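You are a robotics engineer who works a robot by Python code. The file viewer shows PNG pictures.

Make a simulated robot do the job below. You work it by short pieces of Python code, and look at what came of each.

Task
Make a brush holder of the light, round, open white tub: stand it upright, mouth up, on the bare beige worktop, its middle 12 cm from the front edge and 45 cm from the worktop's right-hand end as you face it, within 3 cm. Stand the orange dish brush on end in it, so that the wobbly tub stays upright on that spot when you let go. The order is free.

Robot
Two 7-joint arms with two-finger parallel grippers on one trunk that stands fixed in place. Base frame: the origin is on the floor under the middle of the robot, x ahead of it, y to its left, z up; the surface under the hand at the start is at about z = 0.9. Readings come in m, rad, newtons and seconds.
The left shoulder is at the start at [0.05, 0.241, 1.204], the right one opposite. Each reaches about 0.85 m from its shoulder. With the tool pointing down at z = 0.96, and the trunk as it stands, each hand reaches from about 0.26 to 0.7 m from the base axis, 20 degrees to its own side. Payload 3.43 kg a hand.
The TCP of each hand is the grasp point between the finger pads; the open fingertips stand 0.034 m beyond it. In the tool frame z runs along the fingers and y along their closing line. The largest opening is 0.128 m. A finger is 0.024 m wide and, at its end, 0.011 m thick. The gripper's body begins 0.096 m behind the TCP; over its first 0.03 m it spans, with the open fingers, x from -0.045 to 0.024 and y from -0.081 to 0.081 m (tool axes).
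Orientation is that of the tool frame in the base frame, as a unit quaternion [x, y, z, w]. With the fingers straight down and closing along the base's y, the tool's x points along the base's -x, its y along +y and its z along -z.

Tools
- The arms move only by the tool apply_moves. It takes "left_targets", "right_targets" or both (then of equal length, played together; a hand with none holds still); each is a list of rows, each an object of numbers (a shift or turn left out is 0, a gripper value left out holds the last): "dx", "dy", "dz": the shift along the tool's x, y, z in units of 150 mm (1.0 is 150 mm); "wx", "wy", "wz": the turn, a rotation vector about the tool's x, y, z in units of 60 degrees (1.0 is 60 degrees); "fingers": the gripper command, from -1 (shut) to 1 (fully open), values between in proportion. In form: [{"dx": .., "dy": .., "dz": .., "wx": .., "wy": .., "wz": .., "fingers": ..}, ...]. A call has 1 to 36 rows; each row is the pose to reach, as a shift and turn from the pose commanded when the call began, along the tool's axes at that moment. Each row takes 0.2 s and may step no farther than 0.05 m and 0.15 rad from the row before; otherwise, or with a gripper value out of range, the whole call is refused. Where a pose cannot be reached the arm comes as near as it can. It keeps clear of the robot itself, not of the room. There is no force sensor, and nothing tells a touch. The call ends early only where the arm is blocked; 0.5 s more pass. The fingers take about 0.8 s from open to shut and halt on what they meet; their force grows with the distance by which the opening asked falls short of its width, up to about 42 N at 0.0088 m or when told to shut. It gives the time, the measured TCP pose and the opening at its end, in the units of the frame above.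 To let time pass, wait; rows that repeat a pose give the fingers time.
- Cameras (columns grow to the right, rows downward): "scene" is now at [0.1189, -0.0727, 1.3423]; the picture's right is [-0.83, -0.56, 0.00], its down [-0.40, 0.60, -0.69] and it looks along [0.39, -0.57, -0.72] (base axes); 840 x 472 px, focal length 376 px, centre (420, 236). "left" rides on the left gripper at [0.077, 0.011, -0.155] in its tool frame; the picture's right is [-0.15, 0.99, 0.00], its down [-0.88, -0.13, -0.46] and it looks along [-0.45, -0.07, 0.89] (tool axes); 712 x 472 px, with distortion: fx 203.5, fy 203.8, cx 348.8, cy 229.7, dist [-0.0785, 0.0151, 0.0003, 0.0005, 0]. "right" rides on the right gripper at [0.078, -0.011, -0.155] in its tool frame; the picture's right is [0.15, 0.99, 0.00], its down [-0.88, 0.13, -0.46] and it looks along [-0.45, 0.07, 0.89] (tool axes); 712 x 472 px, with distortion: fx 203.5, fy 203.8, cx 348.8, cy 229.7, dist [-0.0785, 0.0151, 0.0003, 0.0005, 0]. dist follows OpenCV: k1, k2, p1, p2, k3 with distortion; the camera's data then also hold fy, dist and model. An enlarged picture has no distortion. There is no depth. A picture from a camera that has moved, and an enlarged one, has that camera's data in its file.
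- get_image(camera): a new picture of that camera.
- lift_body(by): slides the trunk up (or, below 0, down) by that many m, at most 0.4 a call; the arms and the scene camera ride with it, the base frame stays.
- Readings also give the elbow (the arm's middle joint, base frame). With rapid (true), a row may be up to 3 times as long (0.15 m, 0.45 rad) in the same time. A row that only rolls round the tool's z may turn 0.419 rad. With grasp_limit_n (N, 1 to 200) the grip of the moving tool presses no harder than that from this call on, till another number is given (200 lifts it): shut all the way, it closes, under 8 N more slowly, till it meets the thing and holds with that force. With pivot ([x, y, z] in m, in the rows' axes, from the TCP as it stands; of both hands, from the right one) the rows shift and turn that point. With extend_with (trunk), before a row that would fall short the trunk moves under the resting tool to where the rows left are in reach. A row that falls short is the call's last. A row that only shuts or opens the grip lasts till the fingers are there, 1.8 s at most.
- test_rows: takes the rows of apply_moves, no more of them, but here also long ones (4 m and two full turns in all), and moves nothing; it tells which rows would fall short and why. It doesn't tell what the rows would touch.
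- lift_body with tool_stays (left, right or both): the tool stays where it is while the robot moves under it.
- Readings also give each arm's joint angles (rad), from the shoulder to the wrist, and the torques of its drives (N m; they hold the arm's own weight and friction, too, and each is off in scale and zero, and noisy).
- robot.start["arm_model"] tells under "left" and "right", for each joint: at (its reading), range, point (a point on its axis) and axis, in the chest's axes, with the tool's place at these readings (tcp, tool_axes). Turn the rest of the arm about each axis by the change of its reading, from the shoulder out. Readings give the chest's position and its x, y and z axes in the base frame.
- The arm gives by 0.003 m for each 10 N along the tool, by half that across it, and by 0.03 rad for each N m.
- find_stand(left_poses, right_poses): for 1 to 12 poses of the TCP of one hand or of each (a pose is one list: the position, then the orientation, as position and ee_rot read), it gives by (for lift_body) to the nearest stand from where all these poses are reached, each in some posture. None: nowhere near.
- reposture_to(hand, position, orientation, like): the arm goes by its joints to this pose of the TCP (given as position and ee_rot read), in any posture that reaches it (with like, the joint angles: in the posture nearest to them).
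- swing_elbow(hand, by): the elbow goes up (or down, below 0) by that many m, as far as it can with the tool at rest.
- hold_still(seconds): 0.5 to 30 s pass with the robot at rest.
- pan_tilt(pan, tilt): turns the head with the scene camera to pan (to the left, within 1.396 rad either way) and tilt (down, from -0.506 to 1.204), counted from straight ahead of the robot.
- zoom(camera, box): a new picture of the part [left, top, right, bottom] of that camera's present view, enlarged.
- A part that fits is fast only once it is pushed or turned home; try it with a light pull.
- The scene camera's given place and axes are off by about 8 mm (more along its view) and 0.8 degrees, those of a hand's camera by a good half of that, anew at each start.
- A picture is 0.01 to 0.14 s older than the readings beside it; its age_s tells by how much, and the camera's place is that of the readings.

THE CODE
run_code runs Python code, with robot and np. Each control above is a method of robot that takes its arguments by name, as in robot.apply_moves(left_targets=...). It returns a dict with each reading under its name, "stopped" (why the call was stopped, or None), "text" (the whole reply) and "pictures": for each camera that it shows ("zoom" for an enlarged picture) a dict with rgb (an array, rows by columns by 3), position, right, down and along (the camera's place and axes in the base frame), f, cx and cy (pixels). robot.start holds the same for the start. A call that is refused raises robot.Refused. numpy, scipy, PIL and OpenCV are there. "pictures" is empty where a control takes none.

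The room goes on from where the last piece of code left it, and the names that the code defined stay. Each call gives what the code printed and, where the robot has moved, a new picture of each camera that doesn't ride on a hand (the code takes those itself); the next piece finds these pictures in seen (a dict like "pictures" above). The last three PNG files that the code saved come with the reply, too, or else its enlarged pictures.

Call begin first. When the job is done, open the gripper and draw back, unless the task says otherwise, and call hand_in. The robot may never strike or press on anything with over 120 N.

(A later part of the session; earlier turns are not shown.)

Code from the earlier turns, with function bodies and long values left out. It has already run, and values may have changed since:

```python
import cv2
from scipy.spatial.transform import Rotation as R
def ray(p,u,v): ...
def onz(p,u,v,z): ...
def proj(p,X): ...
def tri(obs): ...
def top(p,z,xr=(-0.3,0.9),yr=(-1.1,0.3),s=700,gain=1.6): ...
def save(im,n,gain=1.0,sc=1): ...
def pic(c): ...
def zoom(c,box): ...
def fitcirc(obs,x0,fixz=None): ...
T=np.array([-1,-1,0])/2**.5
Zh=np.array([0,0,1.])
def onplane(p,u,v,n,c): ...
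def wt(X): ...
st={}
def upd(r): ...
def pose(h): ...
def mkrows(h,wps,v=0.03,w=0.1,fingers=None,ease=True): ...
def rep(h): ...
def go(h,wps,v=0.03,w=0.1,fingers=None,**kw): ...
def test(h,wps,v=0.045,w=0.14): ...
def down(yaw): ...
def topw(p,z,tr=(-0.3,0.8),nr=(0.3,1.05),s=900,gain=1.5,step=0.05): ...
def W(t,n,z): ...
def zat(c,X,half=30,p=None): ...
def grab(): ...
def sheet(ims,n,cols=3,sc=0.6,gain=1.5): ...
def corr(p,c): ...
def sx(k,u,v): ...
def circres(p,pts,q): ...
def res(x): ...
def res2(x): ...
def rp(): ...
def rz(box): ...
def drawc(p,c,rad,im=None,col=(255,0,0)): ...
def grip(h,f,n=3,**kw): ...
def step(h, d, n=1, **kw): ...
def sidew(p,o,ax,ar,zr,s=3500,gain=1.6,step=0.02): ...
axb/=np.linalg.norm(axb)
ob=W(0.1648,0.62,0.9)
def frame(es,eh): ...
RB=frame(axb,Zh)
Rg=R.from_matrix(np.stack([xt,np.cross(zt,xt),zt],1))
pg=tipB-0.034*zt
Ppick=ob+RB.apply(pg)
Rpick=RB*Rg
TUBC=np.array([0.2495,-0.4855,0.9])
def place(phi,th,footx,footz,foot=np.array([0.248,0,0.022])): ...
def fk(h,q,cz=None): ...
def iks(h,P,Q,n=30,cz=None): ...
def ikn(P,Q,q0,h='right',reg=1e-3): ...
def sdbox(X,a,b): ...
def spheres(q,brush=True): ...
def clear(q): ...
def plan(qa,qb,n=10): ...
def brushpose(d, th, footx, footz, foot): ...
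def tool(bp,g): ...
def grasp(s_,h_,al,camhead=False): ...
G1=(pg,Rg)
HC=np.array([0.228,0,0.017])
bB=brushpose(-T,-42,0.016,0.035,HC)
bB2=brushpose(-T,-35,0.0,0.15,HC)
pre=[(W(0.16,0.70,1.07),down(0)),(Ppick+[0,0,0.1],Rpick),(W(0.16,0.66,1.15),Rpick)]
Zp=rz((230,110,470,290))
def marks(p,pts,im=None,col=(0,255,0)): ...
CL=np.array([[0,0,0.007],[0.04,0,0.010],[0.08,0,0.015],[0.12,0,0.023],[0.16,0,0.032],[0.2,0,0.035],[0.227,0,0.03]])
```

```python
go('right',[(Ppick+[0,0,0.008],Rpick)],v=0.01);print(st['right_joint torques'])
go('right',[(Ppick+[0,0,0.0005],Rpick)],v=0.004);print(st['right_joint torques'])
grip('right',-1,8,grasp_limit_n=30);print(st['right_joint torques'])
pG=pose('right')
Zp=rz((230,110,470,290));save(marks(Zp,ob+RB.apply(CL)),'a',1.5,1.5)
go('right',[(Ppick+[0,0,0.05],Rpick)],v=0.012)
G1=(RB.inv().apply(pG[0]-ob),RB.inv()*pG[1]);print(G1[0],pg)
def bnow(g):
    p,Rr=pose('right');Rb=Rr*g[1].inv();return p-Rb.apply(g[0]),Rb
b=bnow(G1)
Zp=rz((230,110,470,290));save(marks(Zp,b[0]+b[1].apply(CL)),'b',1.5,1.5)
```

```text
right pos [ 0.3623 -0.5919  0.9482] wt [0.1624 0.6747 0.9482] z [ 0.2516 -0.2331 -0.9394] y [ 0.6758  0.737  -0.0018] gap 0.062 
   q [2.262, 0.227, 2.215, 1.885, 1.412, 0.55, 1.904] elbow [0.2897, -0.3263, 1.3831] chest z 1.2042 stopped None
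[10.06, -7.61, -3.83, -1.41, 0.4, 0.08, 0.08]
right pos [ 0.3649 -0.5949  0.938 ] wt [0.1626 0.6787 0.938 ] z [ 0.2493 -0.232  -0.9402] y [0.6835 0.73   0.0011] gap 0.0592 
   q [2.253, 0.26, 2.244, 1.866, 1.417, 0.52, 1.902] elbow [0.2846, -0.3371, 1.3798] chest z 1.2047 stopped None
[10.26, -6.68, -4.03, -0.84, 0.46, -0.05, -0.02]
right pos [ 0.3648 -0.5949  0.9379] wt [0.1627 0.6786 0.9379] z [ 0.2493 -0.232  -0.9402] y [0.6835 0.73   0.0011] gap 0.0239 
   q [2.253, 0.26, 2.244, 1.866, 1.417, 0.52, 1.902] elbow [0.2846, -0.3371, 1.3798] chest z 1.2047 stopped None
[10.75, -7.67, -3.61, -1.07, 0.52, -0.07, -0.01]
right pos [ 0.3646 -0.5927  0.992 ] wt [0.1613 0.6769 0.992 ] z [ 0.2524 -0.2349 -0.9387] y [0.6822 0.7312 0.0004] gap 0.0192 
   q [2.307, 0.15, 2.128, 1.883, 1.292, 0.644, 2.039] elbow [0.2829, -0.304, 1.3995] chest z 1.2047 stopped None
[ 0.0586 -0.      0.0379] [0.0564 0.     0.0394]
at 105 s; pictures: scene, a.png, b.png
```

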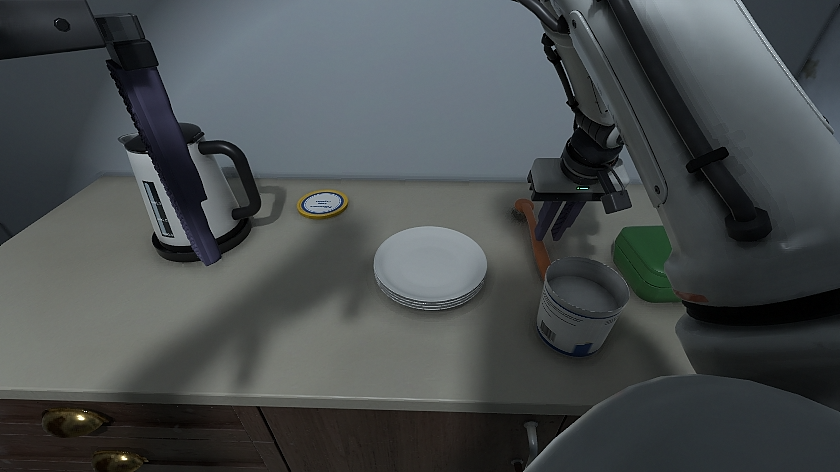

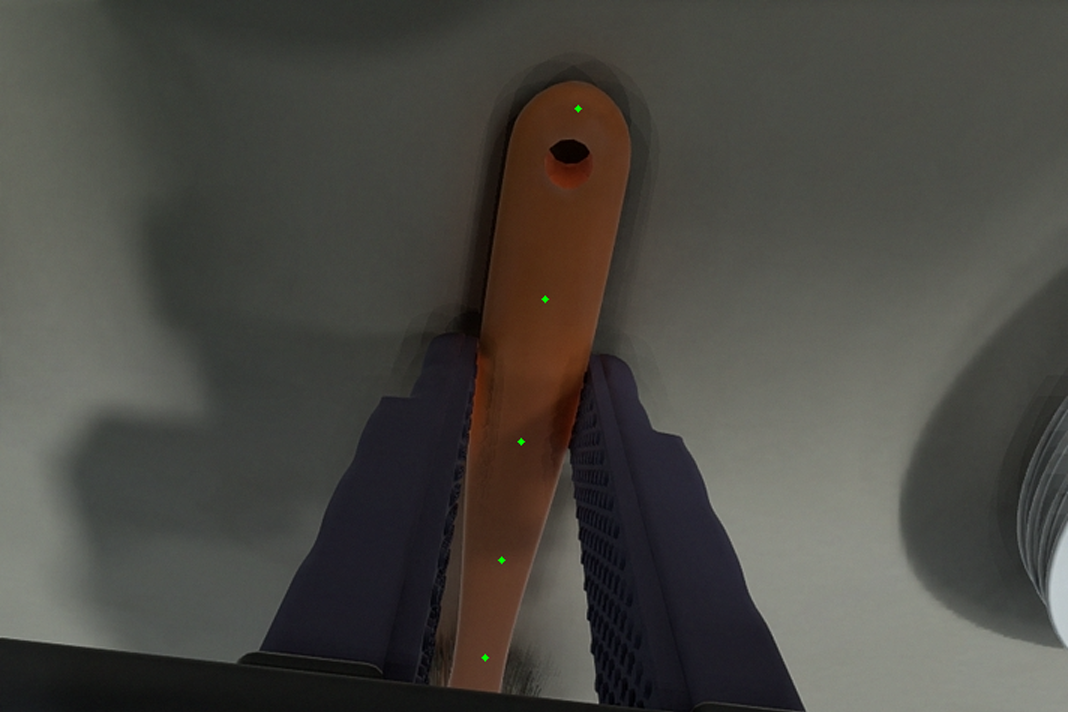

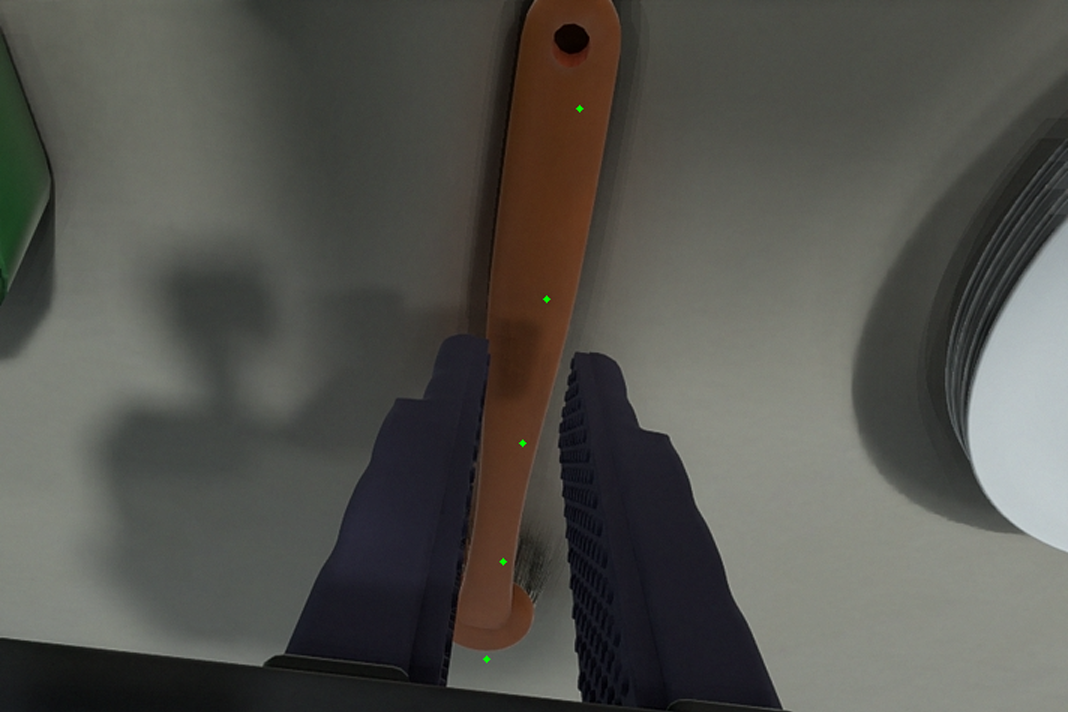

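```python
grip('right',-0.15,4,grasp_limit_n=200)
go('right',[(Ppick+[0,0,0.008],Rpick)],v=0.01)
go('right',[(Ppick+[0,0,0.0005],Rpick)],v=0.004);print(st['right_joint torques'])
Zp=rz((230,110,470,290));save(marks(Zp,ob+RB.apply(CL)),'a',1.5,1.5)
grip('right',-1,8,grasp_limit_n=35)
for i in range(4):
    upd(robot.hold_still(seconds=0.7));print(st['right_finger_gap'],st['right_joint torques'])
Zp=rz((230,110,470,290));save(marks(Zp,ob+RB.apply(CL)),'b',1.5,1.5)
```

```text
right pos [ 0.3645 -0.5928  0.9919] wt [0.1614 0.6769 0.9919] z [ 0.2524 -0.2349 -0.9387] y [0.6822 0.7312 0.0004] gap 0.0544 
   q [2.307, 0.15, 2.128, 1.883, 1.292, 0.646, 2.039] elbow [0.2829, -0.304, 1.3995] chest z 1.2047 stopped None
right pos [ 0.3614 -0.5932  0.9451] wt [0.1639 0.675  0.9451] z [ 0.2524 -0.2349 -0.9387] y [0.6822 0.7312 0.0004] gap 0.0544 
   q [2.271, 0.246, 2.227, 1.881, 1.407, 0.529, 1.906] elbow [0.2856, -0.3325, 1.3845] chest z 1.2039 stopped None
right pos [ 0.3647 -0.5913  0.9408] wt [0.1602 0.676  0.9408] z [ 0.2524 -0.2349 -0.9387] y [0.6822 0.7312 0.0004] gap 0.0544 
   q [2.26, 0.251, 2.241, 1.876, 1.421, 0.52, 1.899] elbow [0.2841, -0.3319, 1.3794] chest z 1.204 stopped None
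[10.22, -7.12, -3.75, -1.36, 0.55, -0.17, 0.02]
right pos [ 0.3647 -0.5914  0.9408] wt [0.1603 0.6761 0.9408] z [ 0.2547 -0.2305 -0.9391] y [0.6771 0.7358 0.003 ] gap 0.0241 
   q [2.262, 0.255, 2.241, 1.874, 1.421, 0.52, 1.888] elbow [0.2869, -0.3321, 1.3823] chest z 1.204 stopped None
0.0241 [10.21, -7.78, -3.85, -0.85, 0.45, -0.06, -0.03]
0.0241 [10.47, -7.63, -3.75, -1.0, 0.49, -0.01, -0.01]
0.0241 [10.51, -7.63, -3.63, -1.16, 0.49, -0.03, -0.04]
0.0241 [10.59, -7.5, -3.72, -1.32, 0.42, 0.0, 0.02]
at 115 s; pictures: scene, a.png, b.png
```

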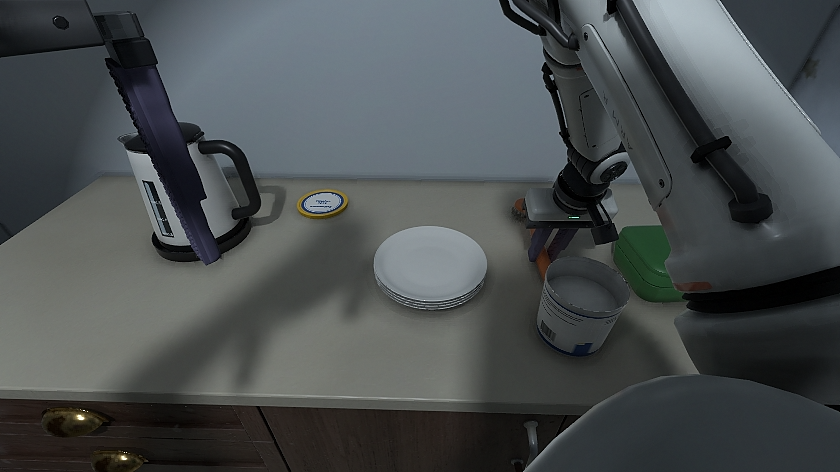

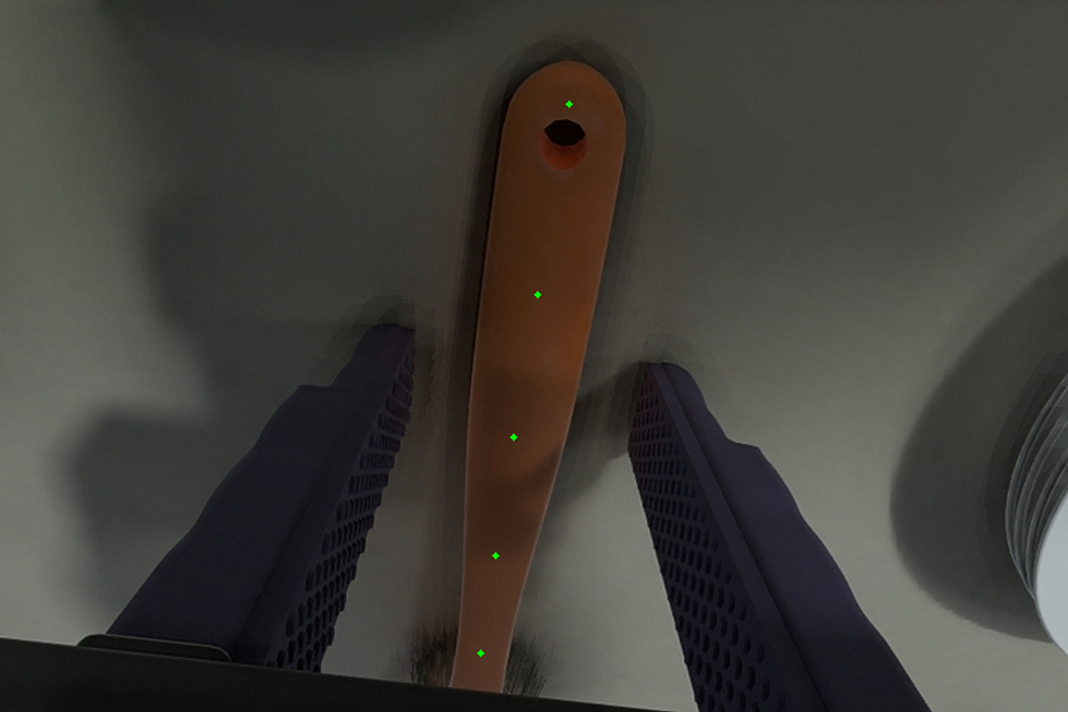

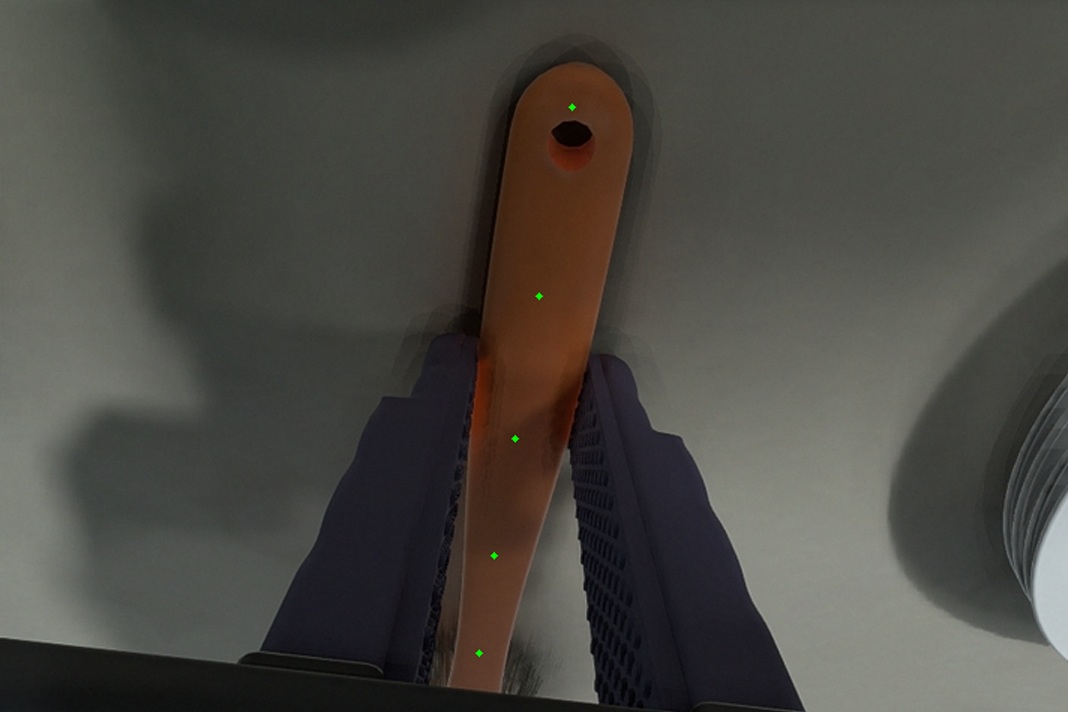

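```python
grip('right',-0.15,4,grasp_limit_n=200)
ob=ob-0.003*axb
Gn=grasp(0.088,0.004,5)
Ppick,Rpick=tool((ob,RB),Gn)
go('right',[(pose('right')[0]+[0,0,0.012],pose('right')[1]),(Ppick+[0,0,0.012],Rpick)],v=0.01,w=0.06)
go('right',[(Ppick+[0,0,0.004],Rpick)],v=0.004)
t0=np.array(st['right_joint torques']);print(t0)
for i in range(5):
    step('right',[0,0,-0.002]);tq=np.array(st['right_joint torques'])
    print(st['right_position'],tq,st['stopped'])
    if (tq[0]-t0[0])-(tq[1]-t0[1])-(tq[2]-t0[2])<-2.5 or st['right_position'][2]<0.9345: break
Zp=rz((230,110,470,290));save(marks(Zp,ob+RB.apply(CL)),'a',1.5,1.5)
save(zat('left',W(0.162,0.70,0.93),22),'b',1.8)
```

```text
right pos [ 0.3647 -0.5915  0.9408] wt [0.1604 0.6761 0.9408] z [ 0.2547 -0.2305 -0.9391] y [0.6771 0.7358 0.003 ] gap 0.0539 
   q [2.262, 0.255, 2.241, 1.874, 1.421, 0.52, 1.888] elbow [0.2869, -0.3321, 1.3823] chest z 1.204 stopped None
right pos [ 0.3813 -0.6127  0.9508] wt [0.1636 0.7029 0.9508] z [ 0.0609 -0.0582 -0.9964] y [ 0.6802  0.733  -0.0013] gap 0.0539 
   q [2.032, 0.26, 2.093, 1.471, 1.044, 0.983, 2.412] elbow [0.3201, -0.3388, 1.3248] chest z 1.204 stopped None
right pos [ 0.3814 -0.612   0.9407] wt [0.1631 0.7024 0.9407] z [ 0.0627 -0.059  -0.9963] y [ 0.6802  0.733  -0.0006] gap 0.0539 
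   q [2.018, 0.265, 2.107, 1.475, 1.059, 0.962, 2.402] elbow [0.3193, -0.3374, 1.3209] chest z 1.204 stopped None
[12.04 -5.23 -5.24 -1.38  0.36 -0.06 -0.02]
[0.3811, -0.6117, 0.9386] [11.73 -5.2  -5.2  -1.11  0.38 -0.04 -0.07] None
[0.3827, -0.6118, 0.9362] [12.1  -5.2  -5.29 -1.2   0.36  0.13  0.06] None
[0.3835, -0.612, 0.9351] [11.24 -4.22 -4.67 -0.98  0.33 -0.11 -0.09] None
[0.3835, -0.612, 0.9351] [ 9.98 -4.82 -3.88 -0.57  0.4  -0.18 -0.06] None
at 121 s; pictures: scene, a.png, b.png
```

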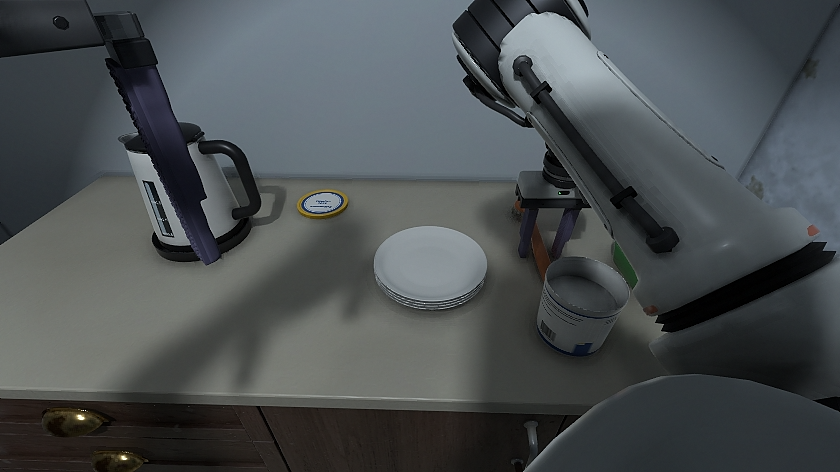

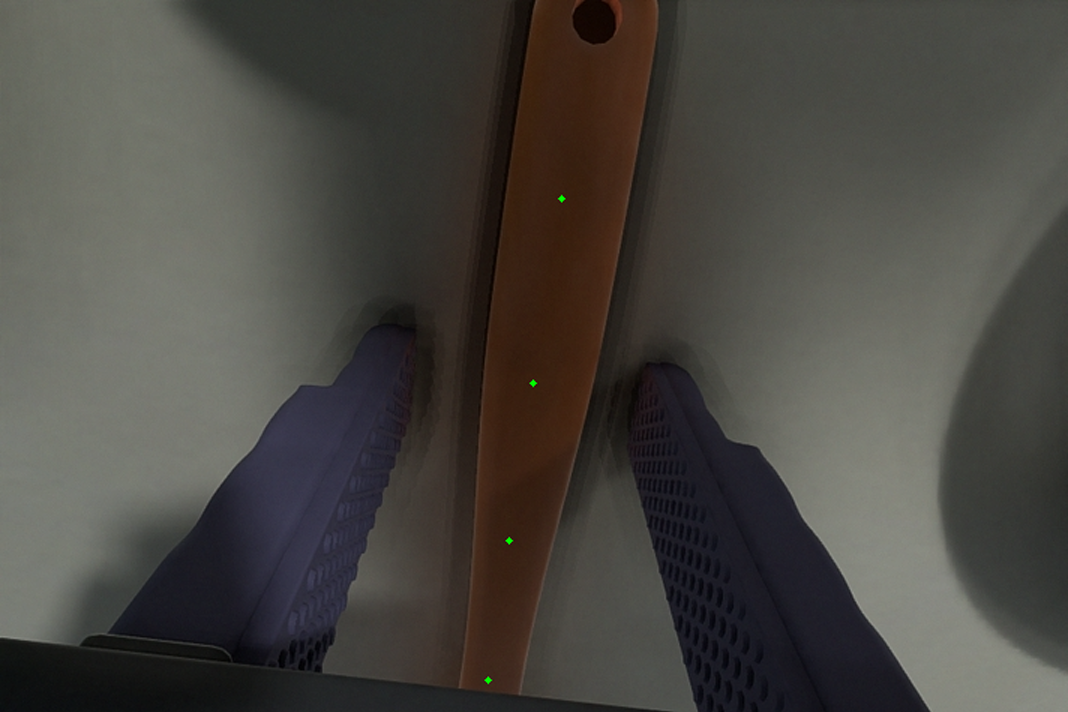

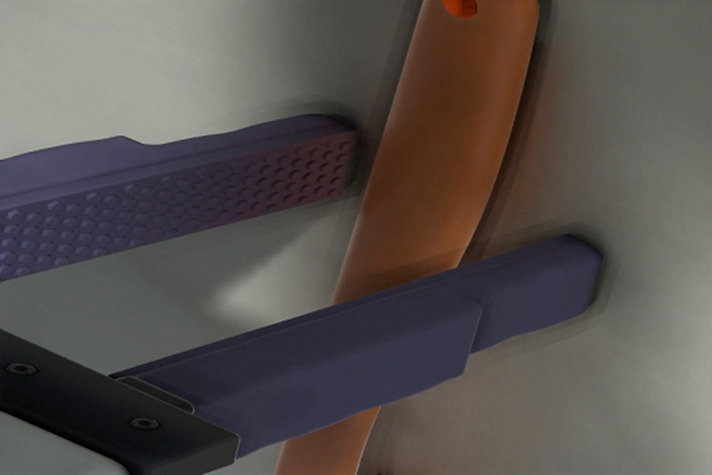

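```python
step('right',[0,0,0.004]);print(st['right_position'],st['right_joint torques'])
grip('right',-1,8,grasp_limit_n=30)
upd(robot.hold_still(seconds=1));print(st['right_finger_gap'],st['right_joint torques'])
pG=pose('right');G1=(RB.inv().apply(pG[0]-ob),RB.inv()*pG[1]);print(G1[0])
a0=rz((230,90,470,290));l0=zat('left',W(0.162,0.74,0.93),40)
step('right',[0,0,0.006],3);print(st['right_position'],st['right_finger_gap'],st['right_joint torques'])
a1=rz((230,90,470,290));l1=zat('left',W(0.162,0.74,0.93),40)
sheet([a0,a1,l0,l1],'a',2,0.8,1.7)
```

```text
[0.3834, -0.6101, 0.9353] [13.09, -6.4, -5.51, -0.84, 0.29, 0.15, 0.07]
right pos [ 0.3834 -0.6102  0.9356] wt [0.1604 0.7026 0.9356] z [ 0.0638 -0.0615 -0.9961] y [ 0.6802  0.733  -0.0017] gap 0.024 
   q [2.009, 0.264, 2.114, 1.477, 1.068, 0.955, 2.4] elbow [0.3203, -0.3421, 1.3187] chest z 1.204 stopped None
0.024 [12.45, -5.62, -5.15, -0.82, 0.36, 0.03, 0.0]
[0.0857 0.0014 0.0356]
[0.3828, -0.6118, 0.9424] 0.024 [12.96, -6.64, -5.69, -0.84, 0.31, 0.05, 0.0]
at 126 s; pictures: scene, a.png
```

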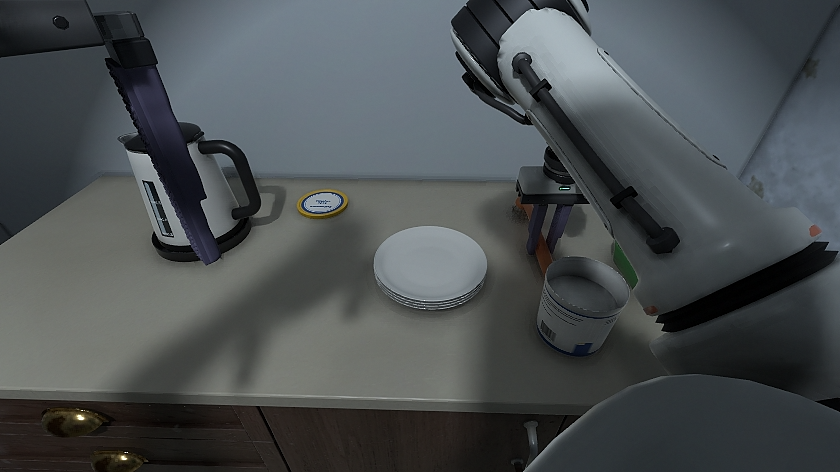

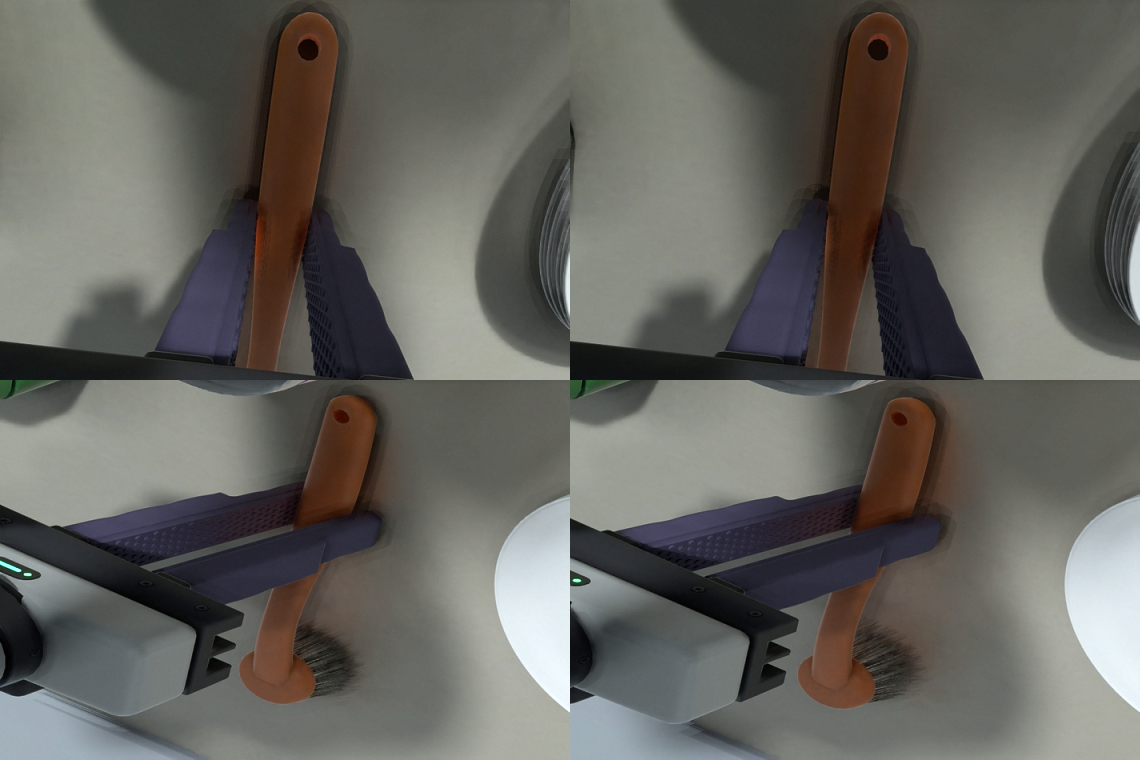

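```python
step('right',[0,0,0.015],4);print(st['right_position'],st['right_finger_gap'])
a2=rz((230,90,470,290))
upd(robot.hold_still(seconds=5));print(st['right_finger_gap'])
a3=rz((230,90,470,290));l3=zat('left',W(0.162,0.74,0.94),40)
sheet([a0,a2,a3,l3],'a',2,0.8,1.7)
```

```text
[0.3815, -0.6098, 0.9585] 0.024
0.024
at 132 s; pictures: scene, a.png
```

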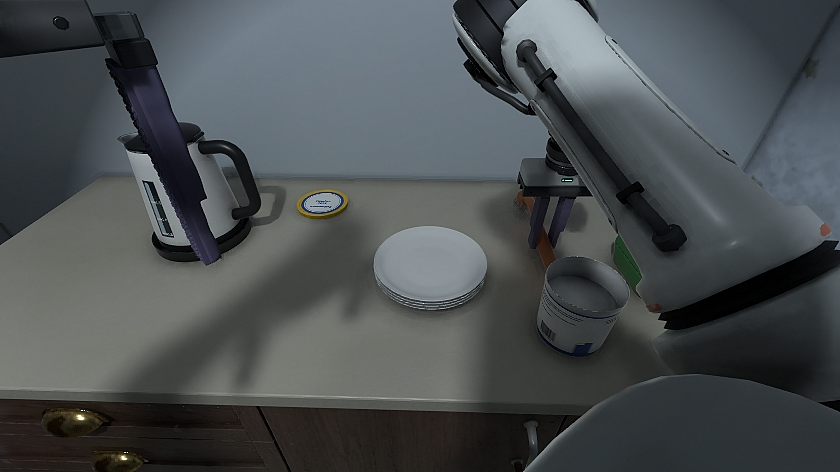

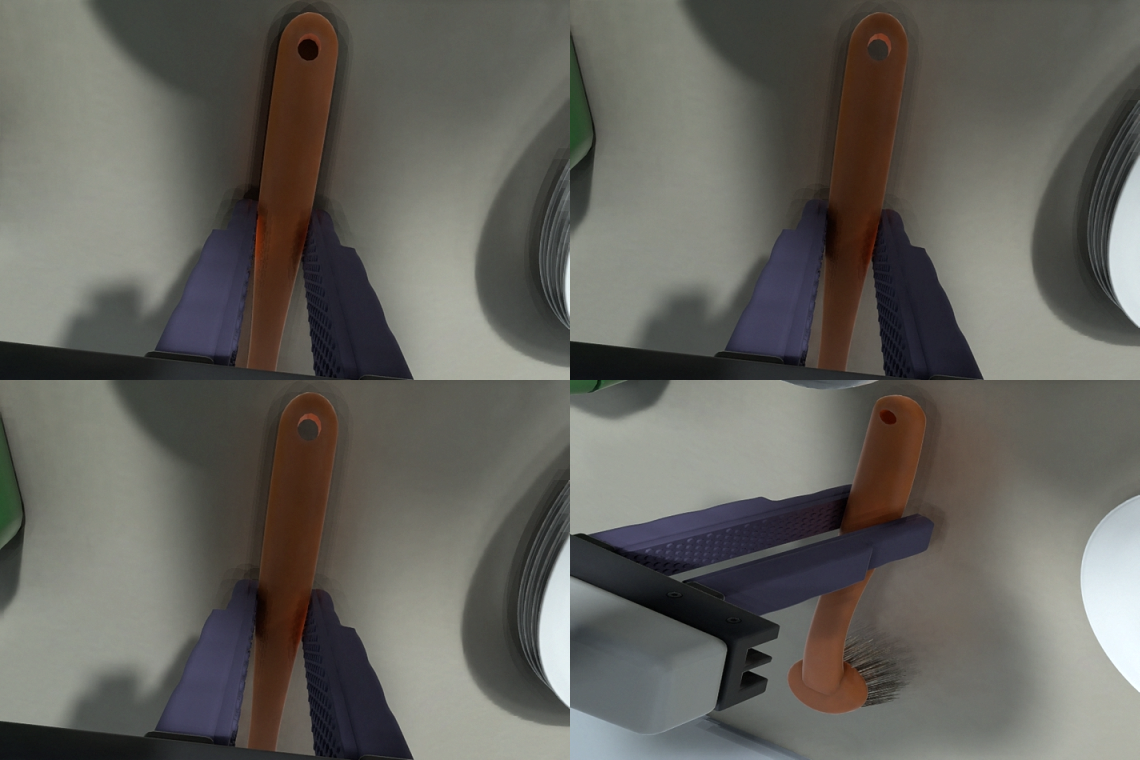

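```python
G1=(np.array([G1[0][0],0.0005,G1[0][2]]),G1[1])
p,Rr=pose('right')
bB=brushpose(-T,-44,0.016,0.03,HC);bB2=brushpose(-T,-42,0.0,0.165,HC)
w1=(W(0.16,0.70,1.12),Rr);w2=(W(0.20,0.60,1.17),down(45));w3=tool(bB2,G1)
print(wt(w3[0]))
test('right',[w1,w2,w3,tool(bB,G1)])
```

```text
[0.2483 0.5192 1.1832]
every row is in reach
at 132 s; pictures: scene
```

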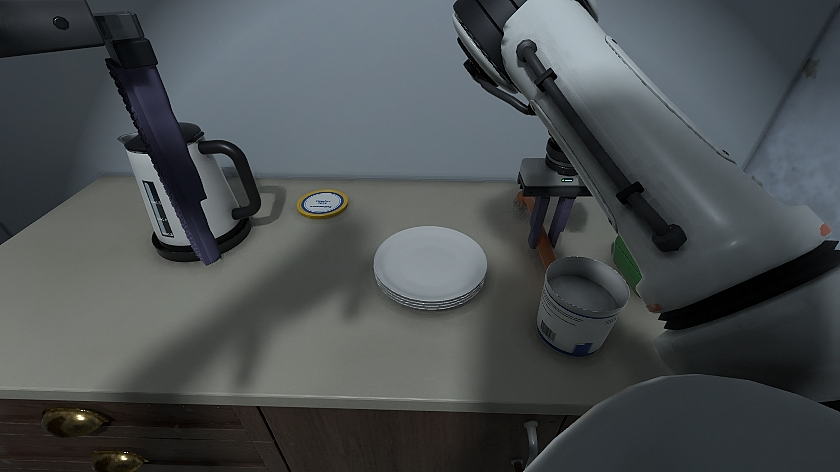

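```python
go('right',[w1],v=0.02)
go('right',[w2],v=0.02,w=0.09)
go('right',[w3],v=0.02,w=0.06)
robot.pan_tilt(pan=-1.1,tilt=0.65)
b=bnow(G1)
Zr=rz((200,40,500,300));save(drawc(Zr,TUBC+[0,0,0.109],0.055,marks(Zr,b[0]+b[1].apply(CL))),'a',1.5,1.5)
Zs=zat('scene',W(0.21,0.52,1.08),130);save(drawc(Zs,TUBC+[0,0,0.109],0.055,marks(Zs,b[0]+b[1].apply(CL))),'b',1.6,1.3)
Zl=zat('left',W(0.19,0.52,1.06),75);save(drawc(Zl,TUBC+[0,0,0.109],0.055,marks(Zl,b[0]+b[1].apply(CL))),'c',1.6,1.5)
```

```text
right pos [ 0.3821 -0.609   1.1207] wt [0.1604 0.7008 1.1207] z [ 0.062  -0.0608 -0.9962] y [ 0.6803  0.733  -0.0024] gap 0.024 
   q [2.265, 0.154, 1.855, 1.365, 0.853, 1.323, 2.536] elbow [0.2866, -0.3065, 1.3955] chest z 1.205 stopped None
right pos [ 0.2818 -0.5648  1.17  ] wt [0.2001 0.5986 1.17  ] z [ 0.0037  0.0015 -1.    ] y [-0.7048  0.7094 -0.0015] gap 0.024 
   q [2.684, 0.087, 1.951, 1.637, 0.412, 1.271, 1.072] elbow [0.1932, -0.2882, 1.4756] chest z 1.2046 stopped None
right pos [ 0.1936 -0.5435  1.1828] wt [0.2474 0.5212 1.1828] z [-0.4847 -0.4786 -0.7322] y [-0.7057  0.7085  0.004 ] gap 0.024 
   q [1.414, -0.182, 0.871, 2.039, 1.061, 1.552, 0.38] elbow [0.3559, -0.199, 1.1681] chest z 1.2019 stopped None
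at 144 s; pictures: scene, a.png, b.png, c.png
```

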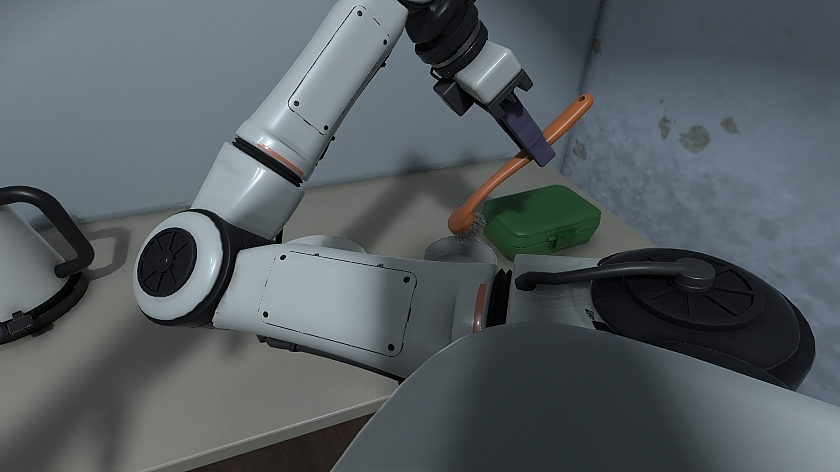

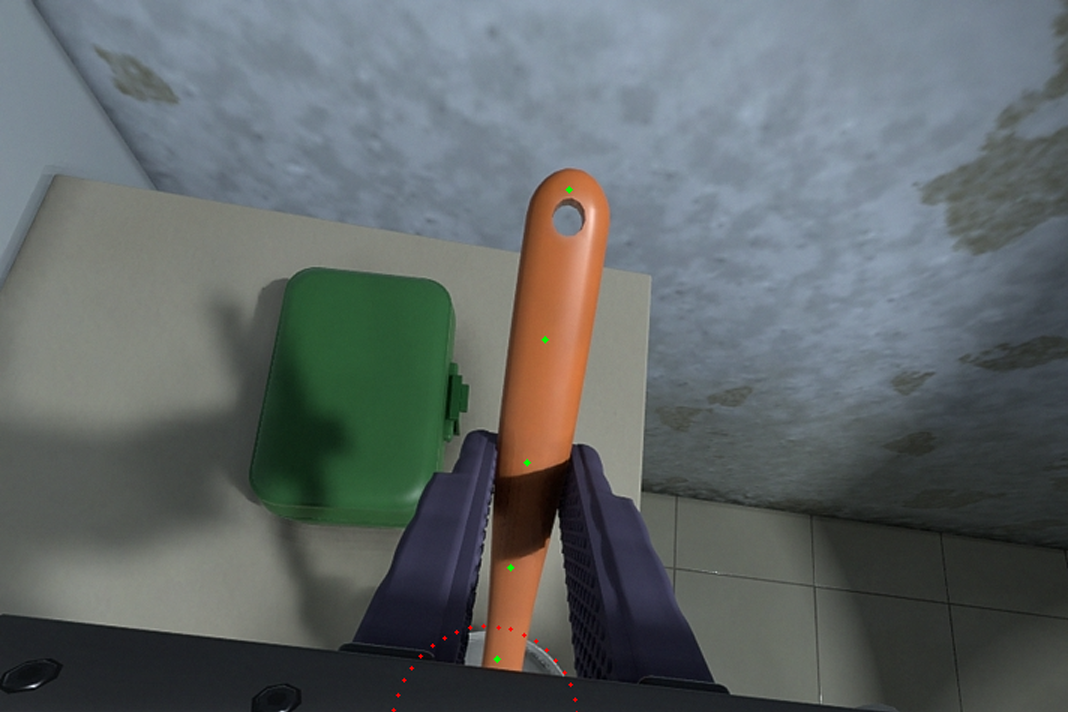

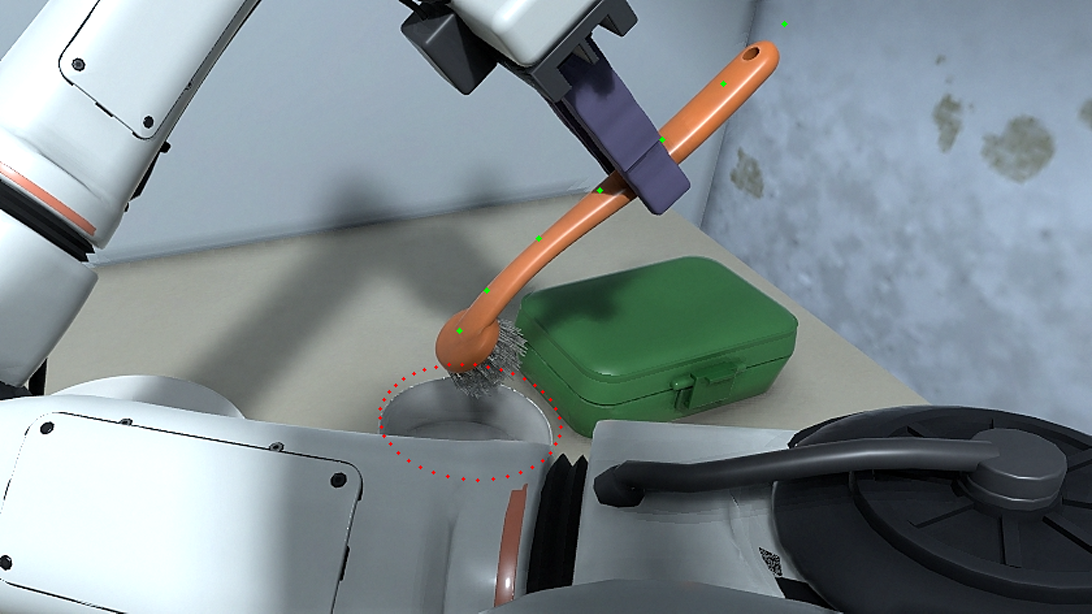

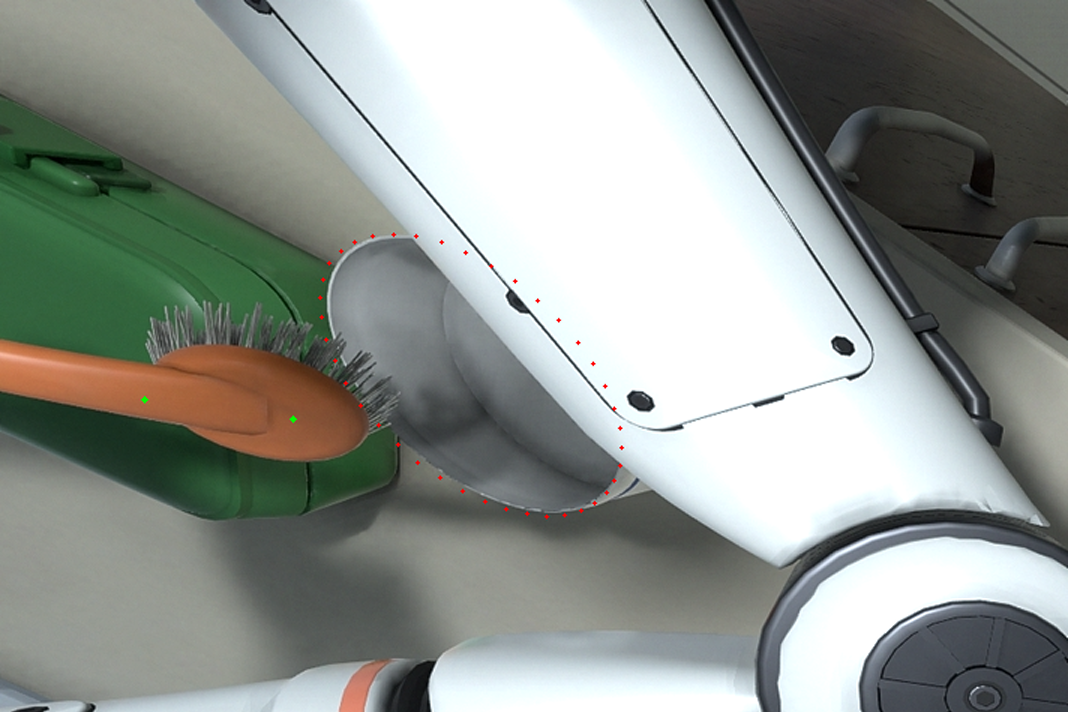

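```python
try:
    upd(robot.swing_elbow(hand='right',by=0.2));rep('right')
except robot.Refused as e: print(e)
b=bnow(G1)
Zs=zat('scene',W(0.2,0.52,1.05),130);save(drawc(Zs,TUBC+[0,0,0.109],0.055,marks(Zs,b[0]+b[1].apply(CL))),'b',1.6,1.3)
Zl=zat('left',W(0.19,0.52,1.03),75);save(drawc(Zl,TUBC+[0,0,0.109],0.055,marks(Zl,b[0]+b[1].apply(CL))),'c',1.6,1.5)
Zh_=zat('scene',b[0]+b[1].apply(HC)-[0,0,0.005],40);save(Zh_,'a',1.6,1.3)
```

```text
right pos [ 0.1938 -0.5434  1.1829] wt [0.2472 0.5213 1.1829] z [-0.4834 -0.4811 -0.7314] y [-0.7079  0.7063  0.0032] gap 0.024 
   q [1.625, -0.319, 1.084, 2.039, 0.895, 1.34, 0.522] elbow [0.347, -0.1622, 1.2262] chest z 1.2017 stopped None
at 145 s; pictures: scene, b.png, c.png, a.png
```

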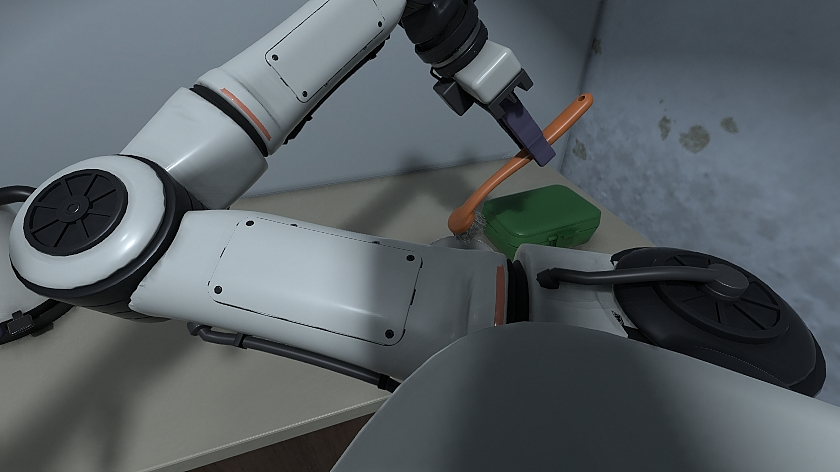

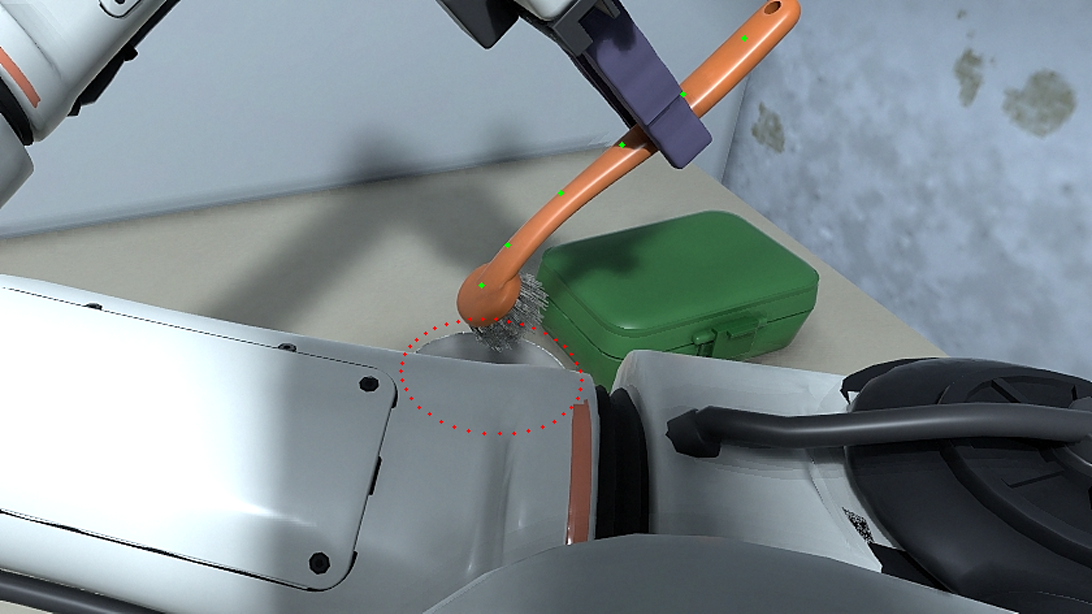

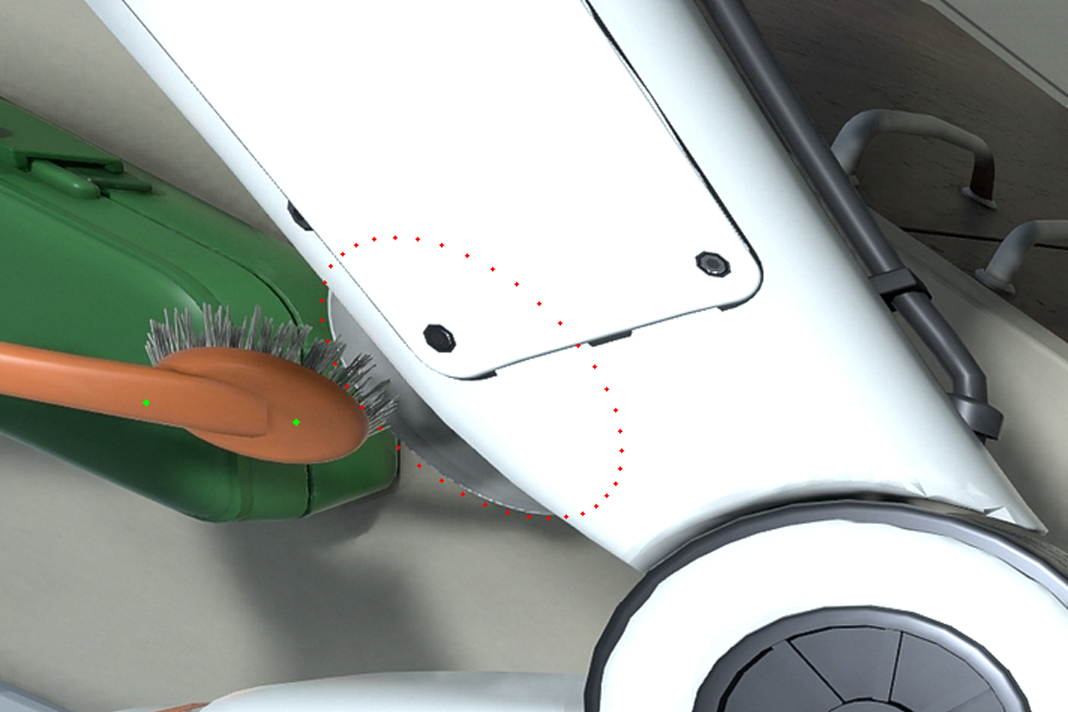

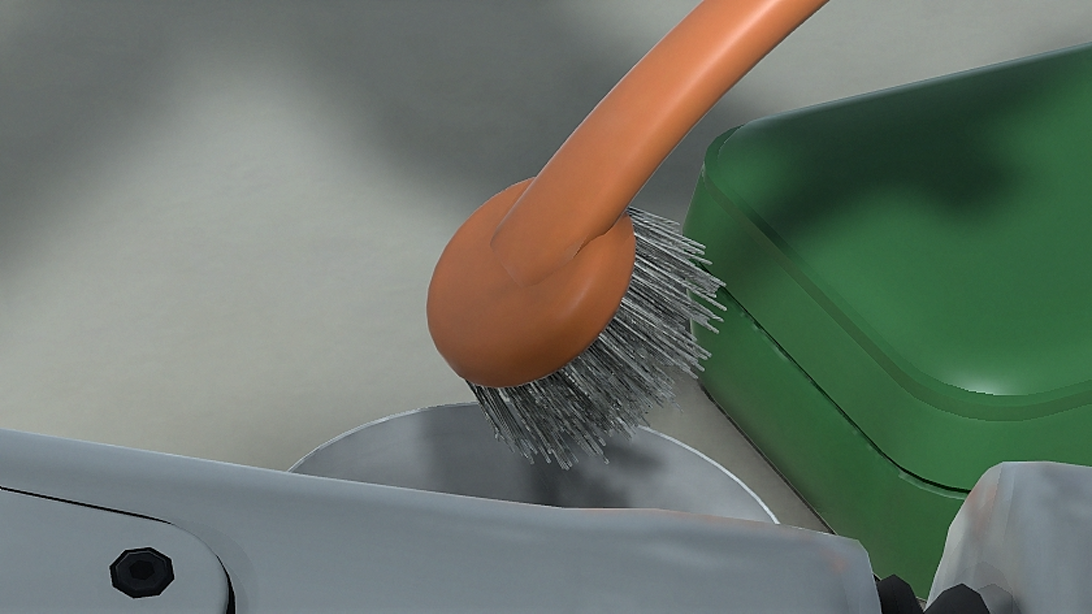

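```python
upd(robot.swing_elbow(hand='right',by=-0.10));rep('right')
HEAD=np.array([(0.197,0.003),(0.2,0.0),(0.255,0.0),(0.257,0.004),(0.249,0.024),(0.245,0.03),(0.228,0.038),(0.206,0.03)])
UND=np.array([(0,0.003),(0.01,0),(0.04,0.001),(0.08,0.006),(0.12,0.015),(0.16,0.025),(0.195,0.028)])
TOP=np.array([(0,0.011),(0.01,0.014),(0.04,0.019),(0.08,0.024),(0.12,0.031),(0.16,0.039),(0.2,0.042),(0.228,0.038)])
def dens(P,n=12): return np.vstack([np.linspace(a,b,n) for a,b in zip(P[:-1],P[1:])])
def to3(P): return np.stack([P[:,0],0*P[:,0],P[:,1]],1)
FING=np.array([(0.078,0.001),(0.101,0.003),(0.097,0.05)])
def clr(bp,fing=True):
    out={}
    for nm,P in (('head',np.vstack([HEAD,HEAD[:1]])),('und',UND),('top',TOP))+((('fing',FING),) if fing else ()):
        X=bp[0]+bp[1].apply(to3(dens(P)))-TUBC;r_=np.hypot(X[:,0],X[:,1]);Q=np.stack([r_,X[:,2]],1)
        a=np.array([0.046,0.0037]);e=np.array([0.054,0.109])-a
        f=np.clip((Q-a)@e/(e@e),0,1);out[nm]=round(float(np.linalg.norm(Q-a-f[:,None]*e,axis=1).min())*1000,1)
        if nm=='head': out['floor']=round(float(X[:,2].min()-0.0037)*1000,1)
    return out
for th,x,z in[(-42,0,0.165),(-42,0,0.12),(-42,0,0.09),(-40,0.005,0.06),(-38,0.01,0.045),(-38,0.012,0.038),(-40,0.014,0.036),(-42,0.016,0.036),(-36,0.008,0.037),(-34,0.004,0.037)]:
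    print(th,x,z,clr(brushpose(-T,th,x,z,HC)))
```

```text
right pos [ 0.1923 -0.5431  1.1828] wt [0.2481 0.52   1.1828] z [-0.4836 -0.4814 -0.731 ] y [-0.7054  0.7088 -0.0001] gap 0.024 
   q [1.295, -0.082, 0.764, 2.044, 1.155, 1.686, 0.318] elbow [0.3536, -0.2305, 1.1345] chest z 1.2062 stopped None
-42 0 0.165 {'head': 51.2, 'floor': 129.9, 'und': 96.6, 'top': 79.9, 'fing': 147.0}
-42 0 0.12 {'head': 30.5, 'floor': 84.9, 'und': 58.7, 'top': 45.8, 'fing': 104.6}
-42 0 0.09 {'head': 21.8, 'floor': 54.9, 'und': 36.8, 'top': 37.9, 'fing': 77.9}
-40 0.005 0.06 {'head': 24.0, 'floor': 24.7, 'und': 19.3, 'top': 30.1, 'fing': 51.5}
-38 0.01 0.045 {'head': 18.0, 'floor': 9.6, 'und': 13.2, 'top': 23.5, 'fing': 37.3}
-38 0.012 0.038 {'head': 15.4, 'floor': 2.6, 'und': 9.0, 'top': 21.0, 'fing': 30.8}
-40 0.014 0.036 {'head': 13.2, 'floor': 0.7, 'und': 5.1, 'top': 19.3, 'fing': 28.1}
-42 0.016 0.036 {'head': 11.1, 'floor': 0.9, 'und': 3.0, 'top': 17.9, 'fing': 26.7}
-36 0.008 0.037 {'head': 19.5, 'floor': 1.5, 'und': 8.9, 'top': 24.1, 'fing': 32.7}
-34 0.004 0.037 {'head': 23.7, 'floor': 1.4, 'und': 9.6, 'top': 24.5, 'fing': 35.3}
at 146 s; pictures: scene
```

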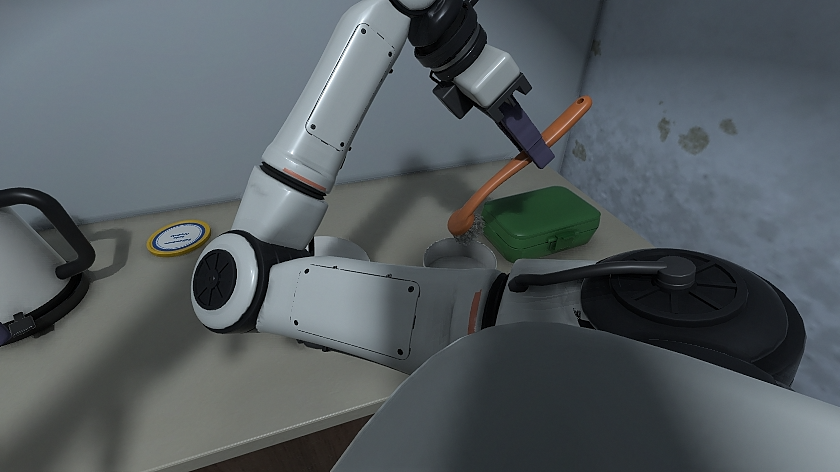

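```python
for th,x,z in[(-44,0.008,0.075),(-44,0.014,0.055),(-44,0.018,0.042),(-44,0.019,0.036),(-45,0.021,0.036),(-46,0.022,0.036)]:
    print(th,x,z,clr(brushpose(-T,th,x,z,HC)))
go('right',[tool(brushpose(-T,-43,0.0,0.12,HC),G1),tool(brushpose(-T,-44,0.006,0.085,HC),G1)],v=0.012)
def look3(g=None,zs=0.97):
    b=bnow(G1 if g is None else g)
    Zr=rz((240,110,460,290));save(drawc(Zr,TUBC+[0,0,0.109],0.055,marks(Zr,b[0]+b[1].apply(CL))),'a',1.5,1.3)
    Zs=zat('scene',W(0.2,0.52,1.02),90);save(drawc(Zs,TUBC+[0,0,0.109],0.055),'b',1.6,1.2)
    Zl=zat('left',W(0.19,0.52,1.0),55);save(drawc(Zl,TUBC+[0,0,0.109],0.055),'c',1.6,1.3)
    print(clr(b));return Zr,Zs,Zl
V=look3()
```

```text
-44 0.008 0.075 {'head': 22.0, 'floor': 40.1, 'und': 28.2, 'top': 29.3, 'fing': 59.9}
-44 0.014 0.055 {'head': 14.5, 'floor': 20.1, 'und': 14.4, 'top': 21.8, 'fing': 41.0}
-44 0.018 0.042 {'head': 9.5, 'floor': 7.1, 'und': 5.7, 'top': 16.9, 'fing': 29.5}
-44 0.019 0.036 {'head': 8.0, 'floor': 1.1, 'und': 1.3, 'top': 15.4, 'fing': 24.8}
-45 0.021 0.036 {'head': 6.0, 'floor': 1.2, 'und': 0.4, 'top': 13.7, 'fing': 23.4}
-46 0.022 0.036 {'head': 5.0, 'floor': 1.3, 'und': 0.1, 'top': 13.0, 'fing': 22.7}
right pos [ 0.1936 -0.5408  1.0983] wt [0.2455 0.5193 1.0983] z [-0.4613 -0.4701 -0.7525] y [-0.711   0.7032 -0.0035] gap 0.024 
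   q [1.117, -0.171, 0.904, 2.159, 1.325, 1.641, 0.417] elbow [0.3304, -0.2055, 1.0825] chest z 1.2061 stopped None
{'head': 24.2, 'floor': 47.6, 'und': 33.8, 'top': 31.5, 'fing': 67.2}
at 148 s; pictures: scene, a.png, b.png, c.png
```

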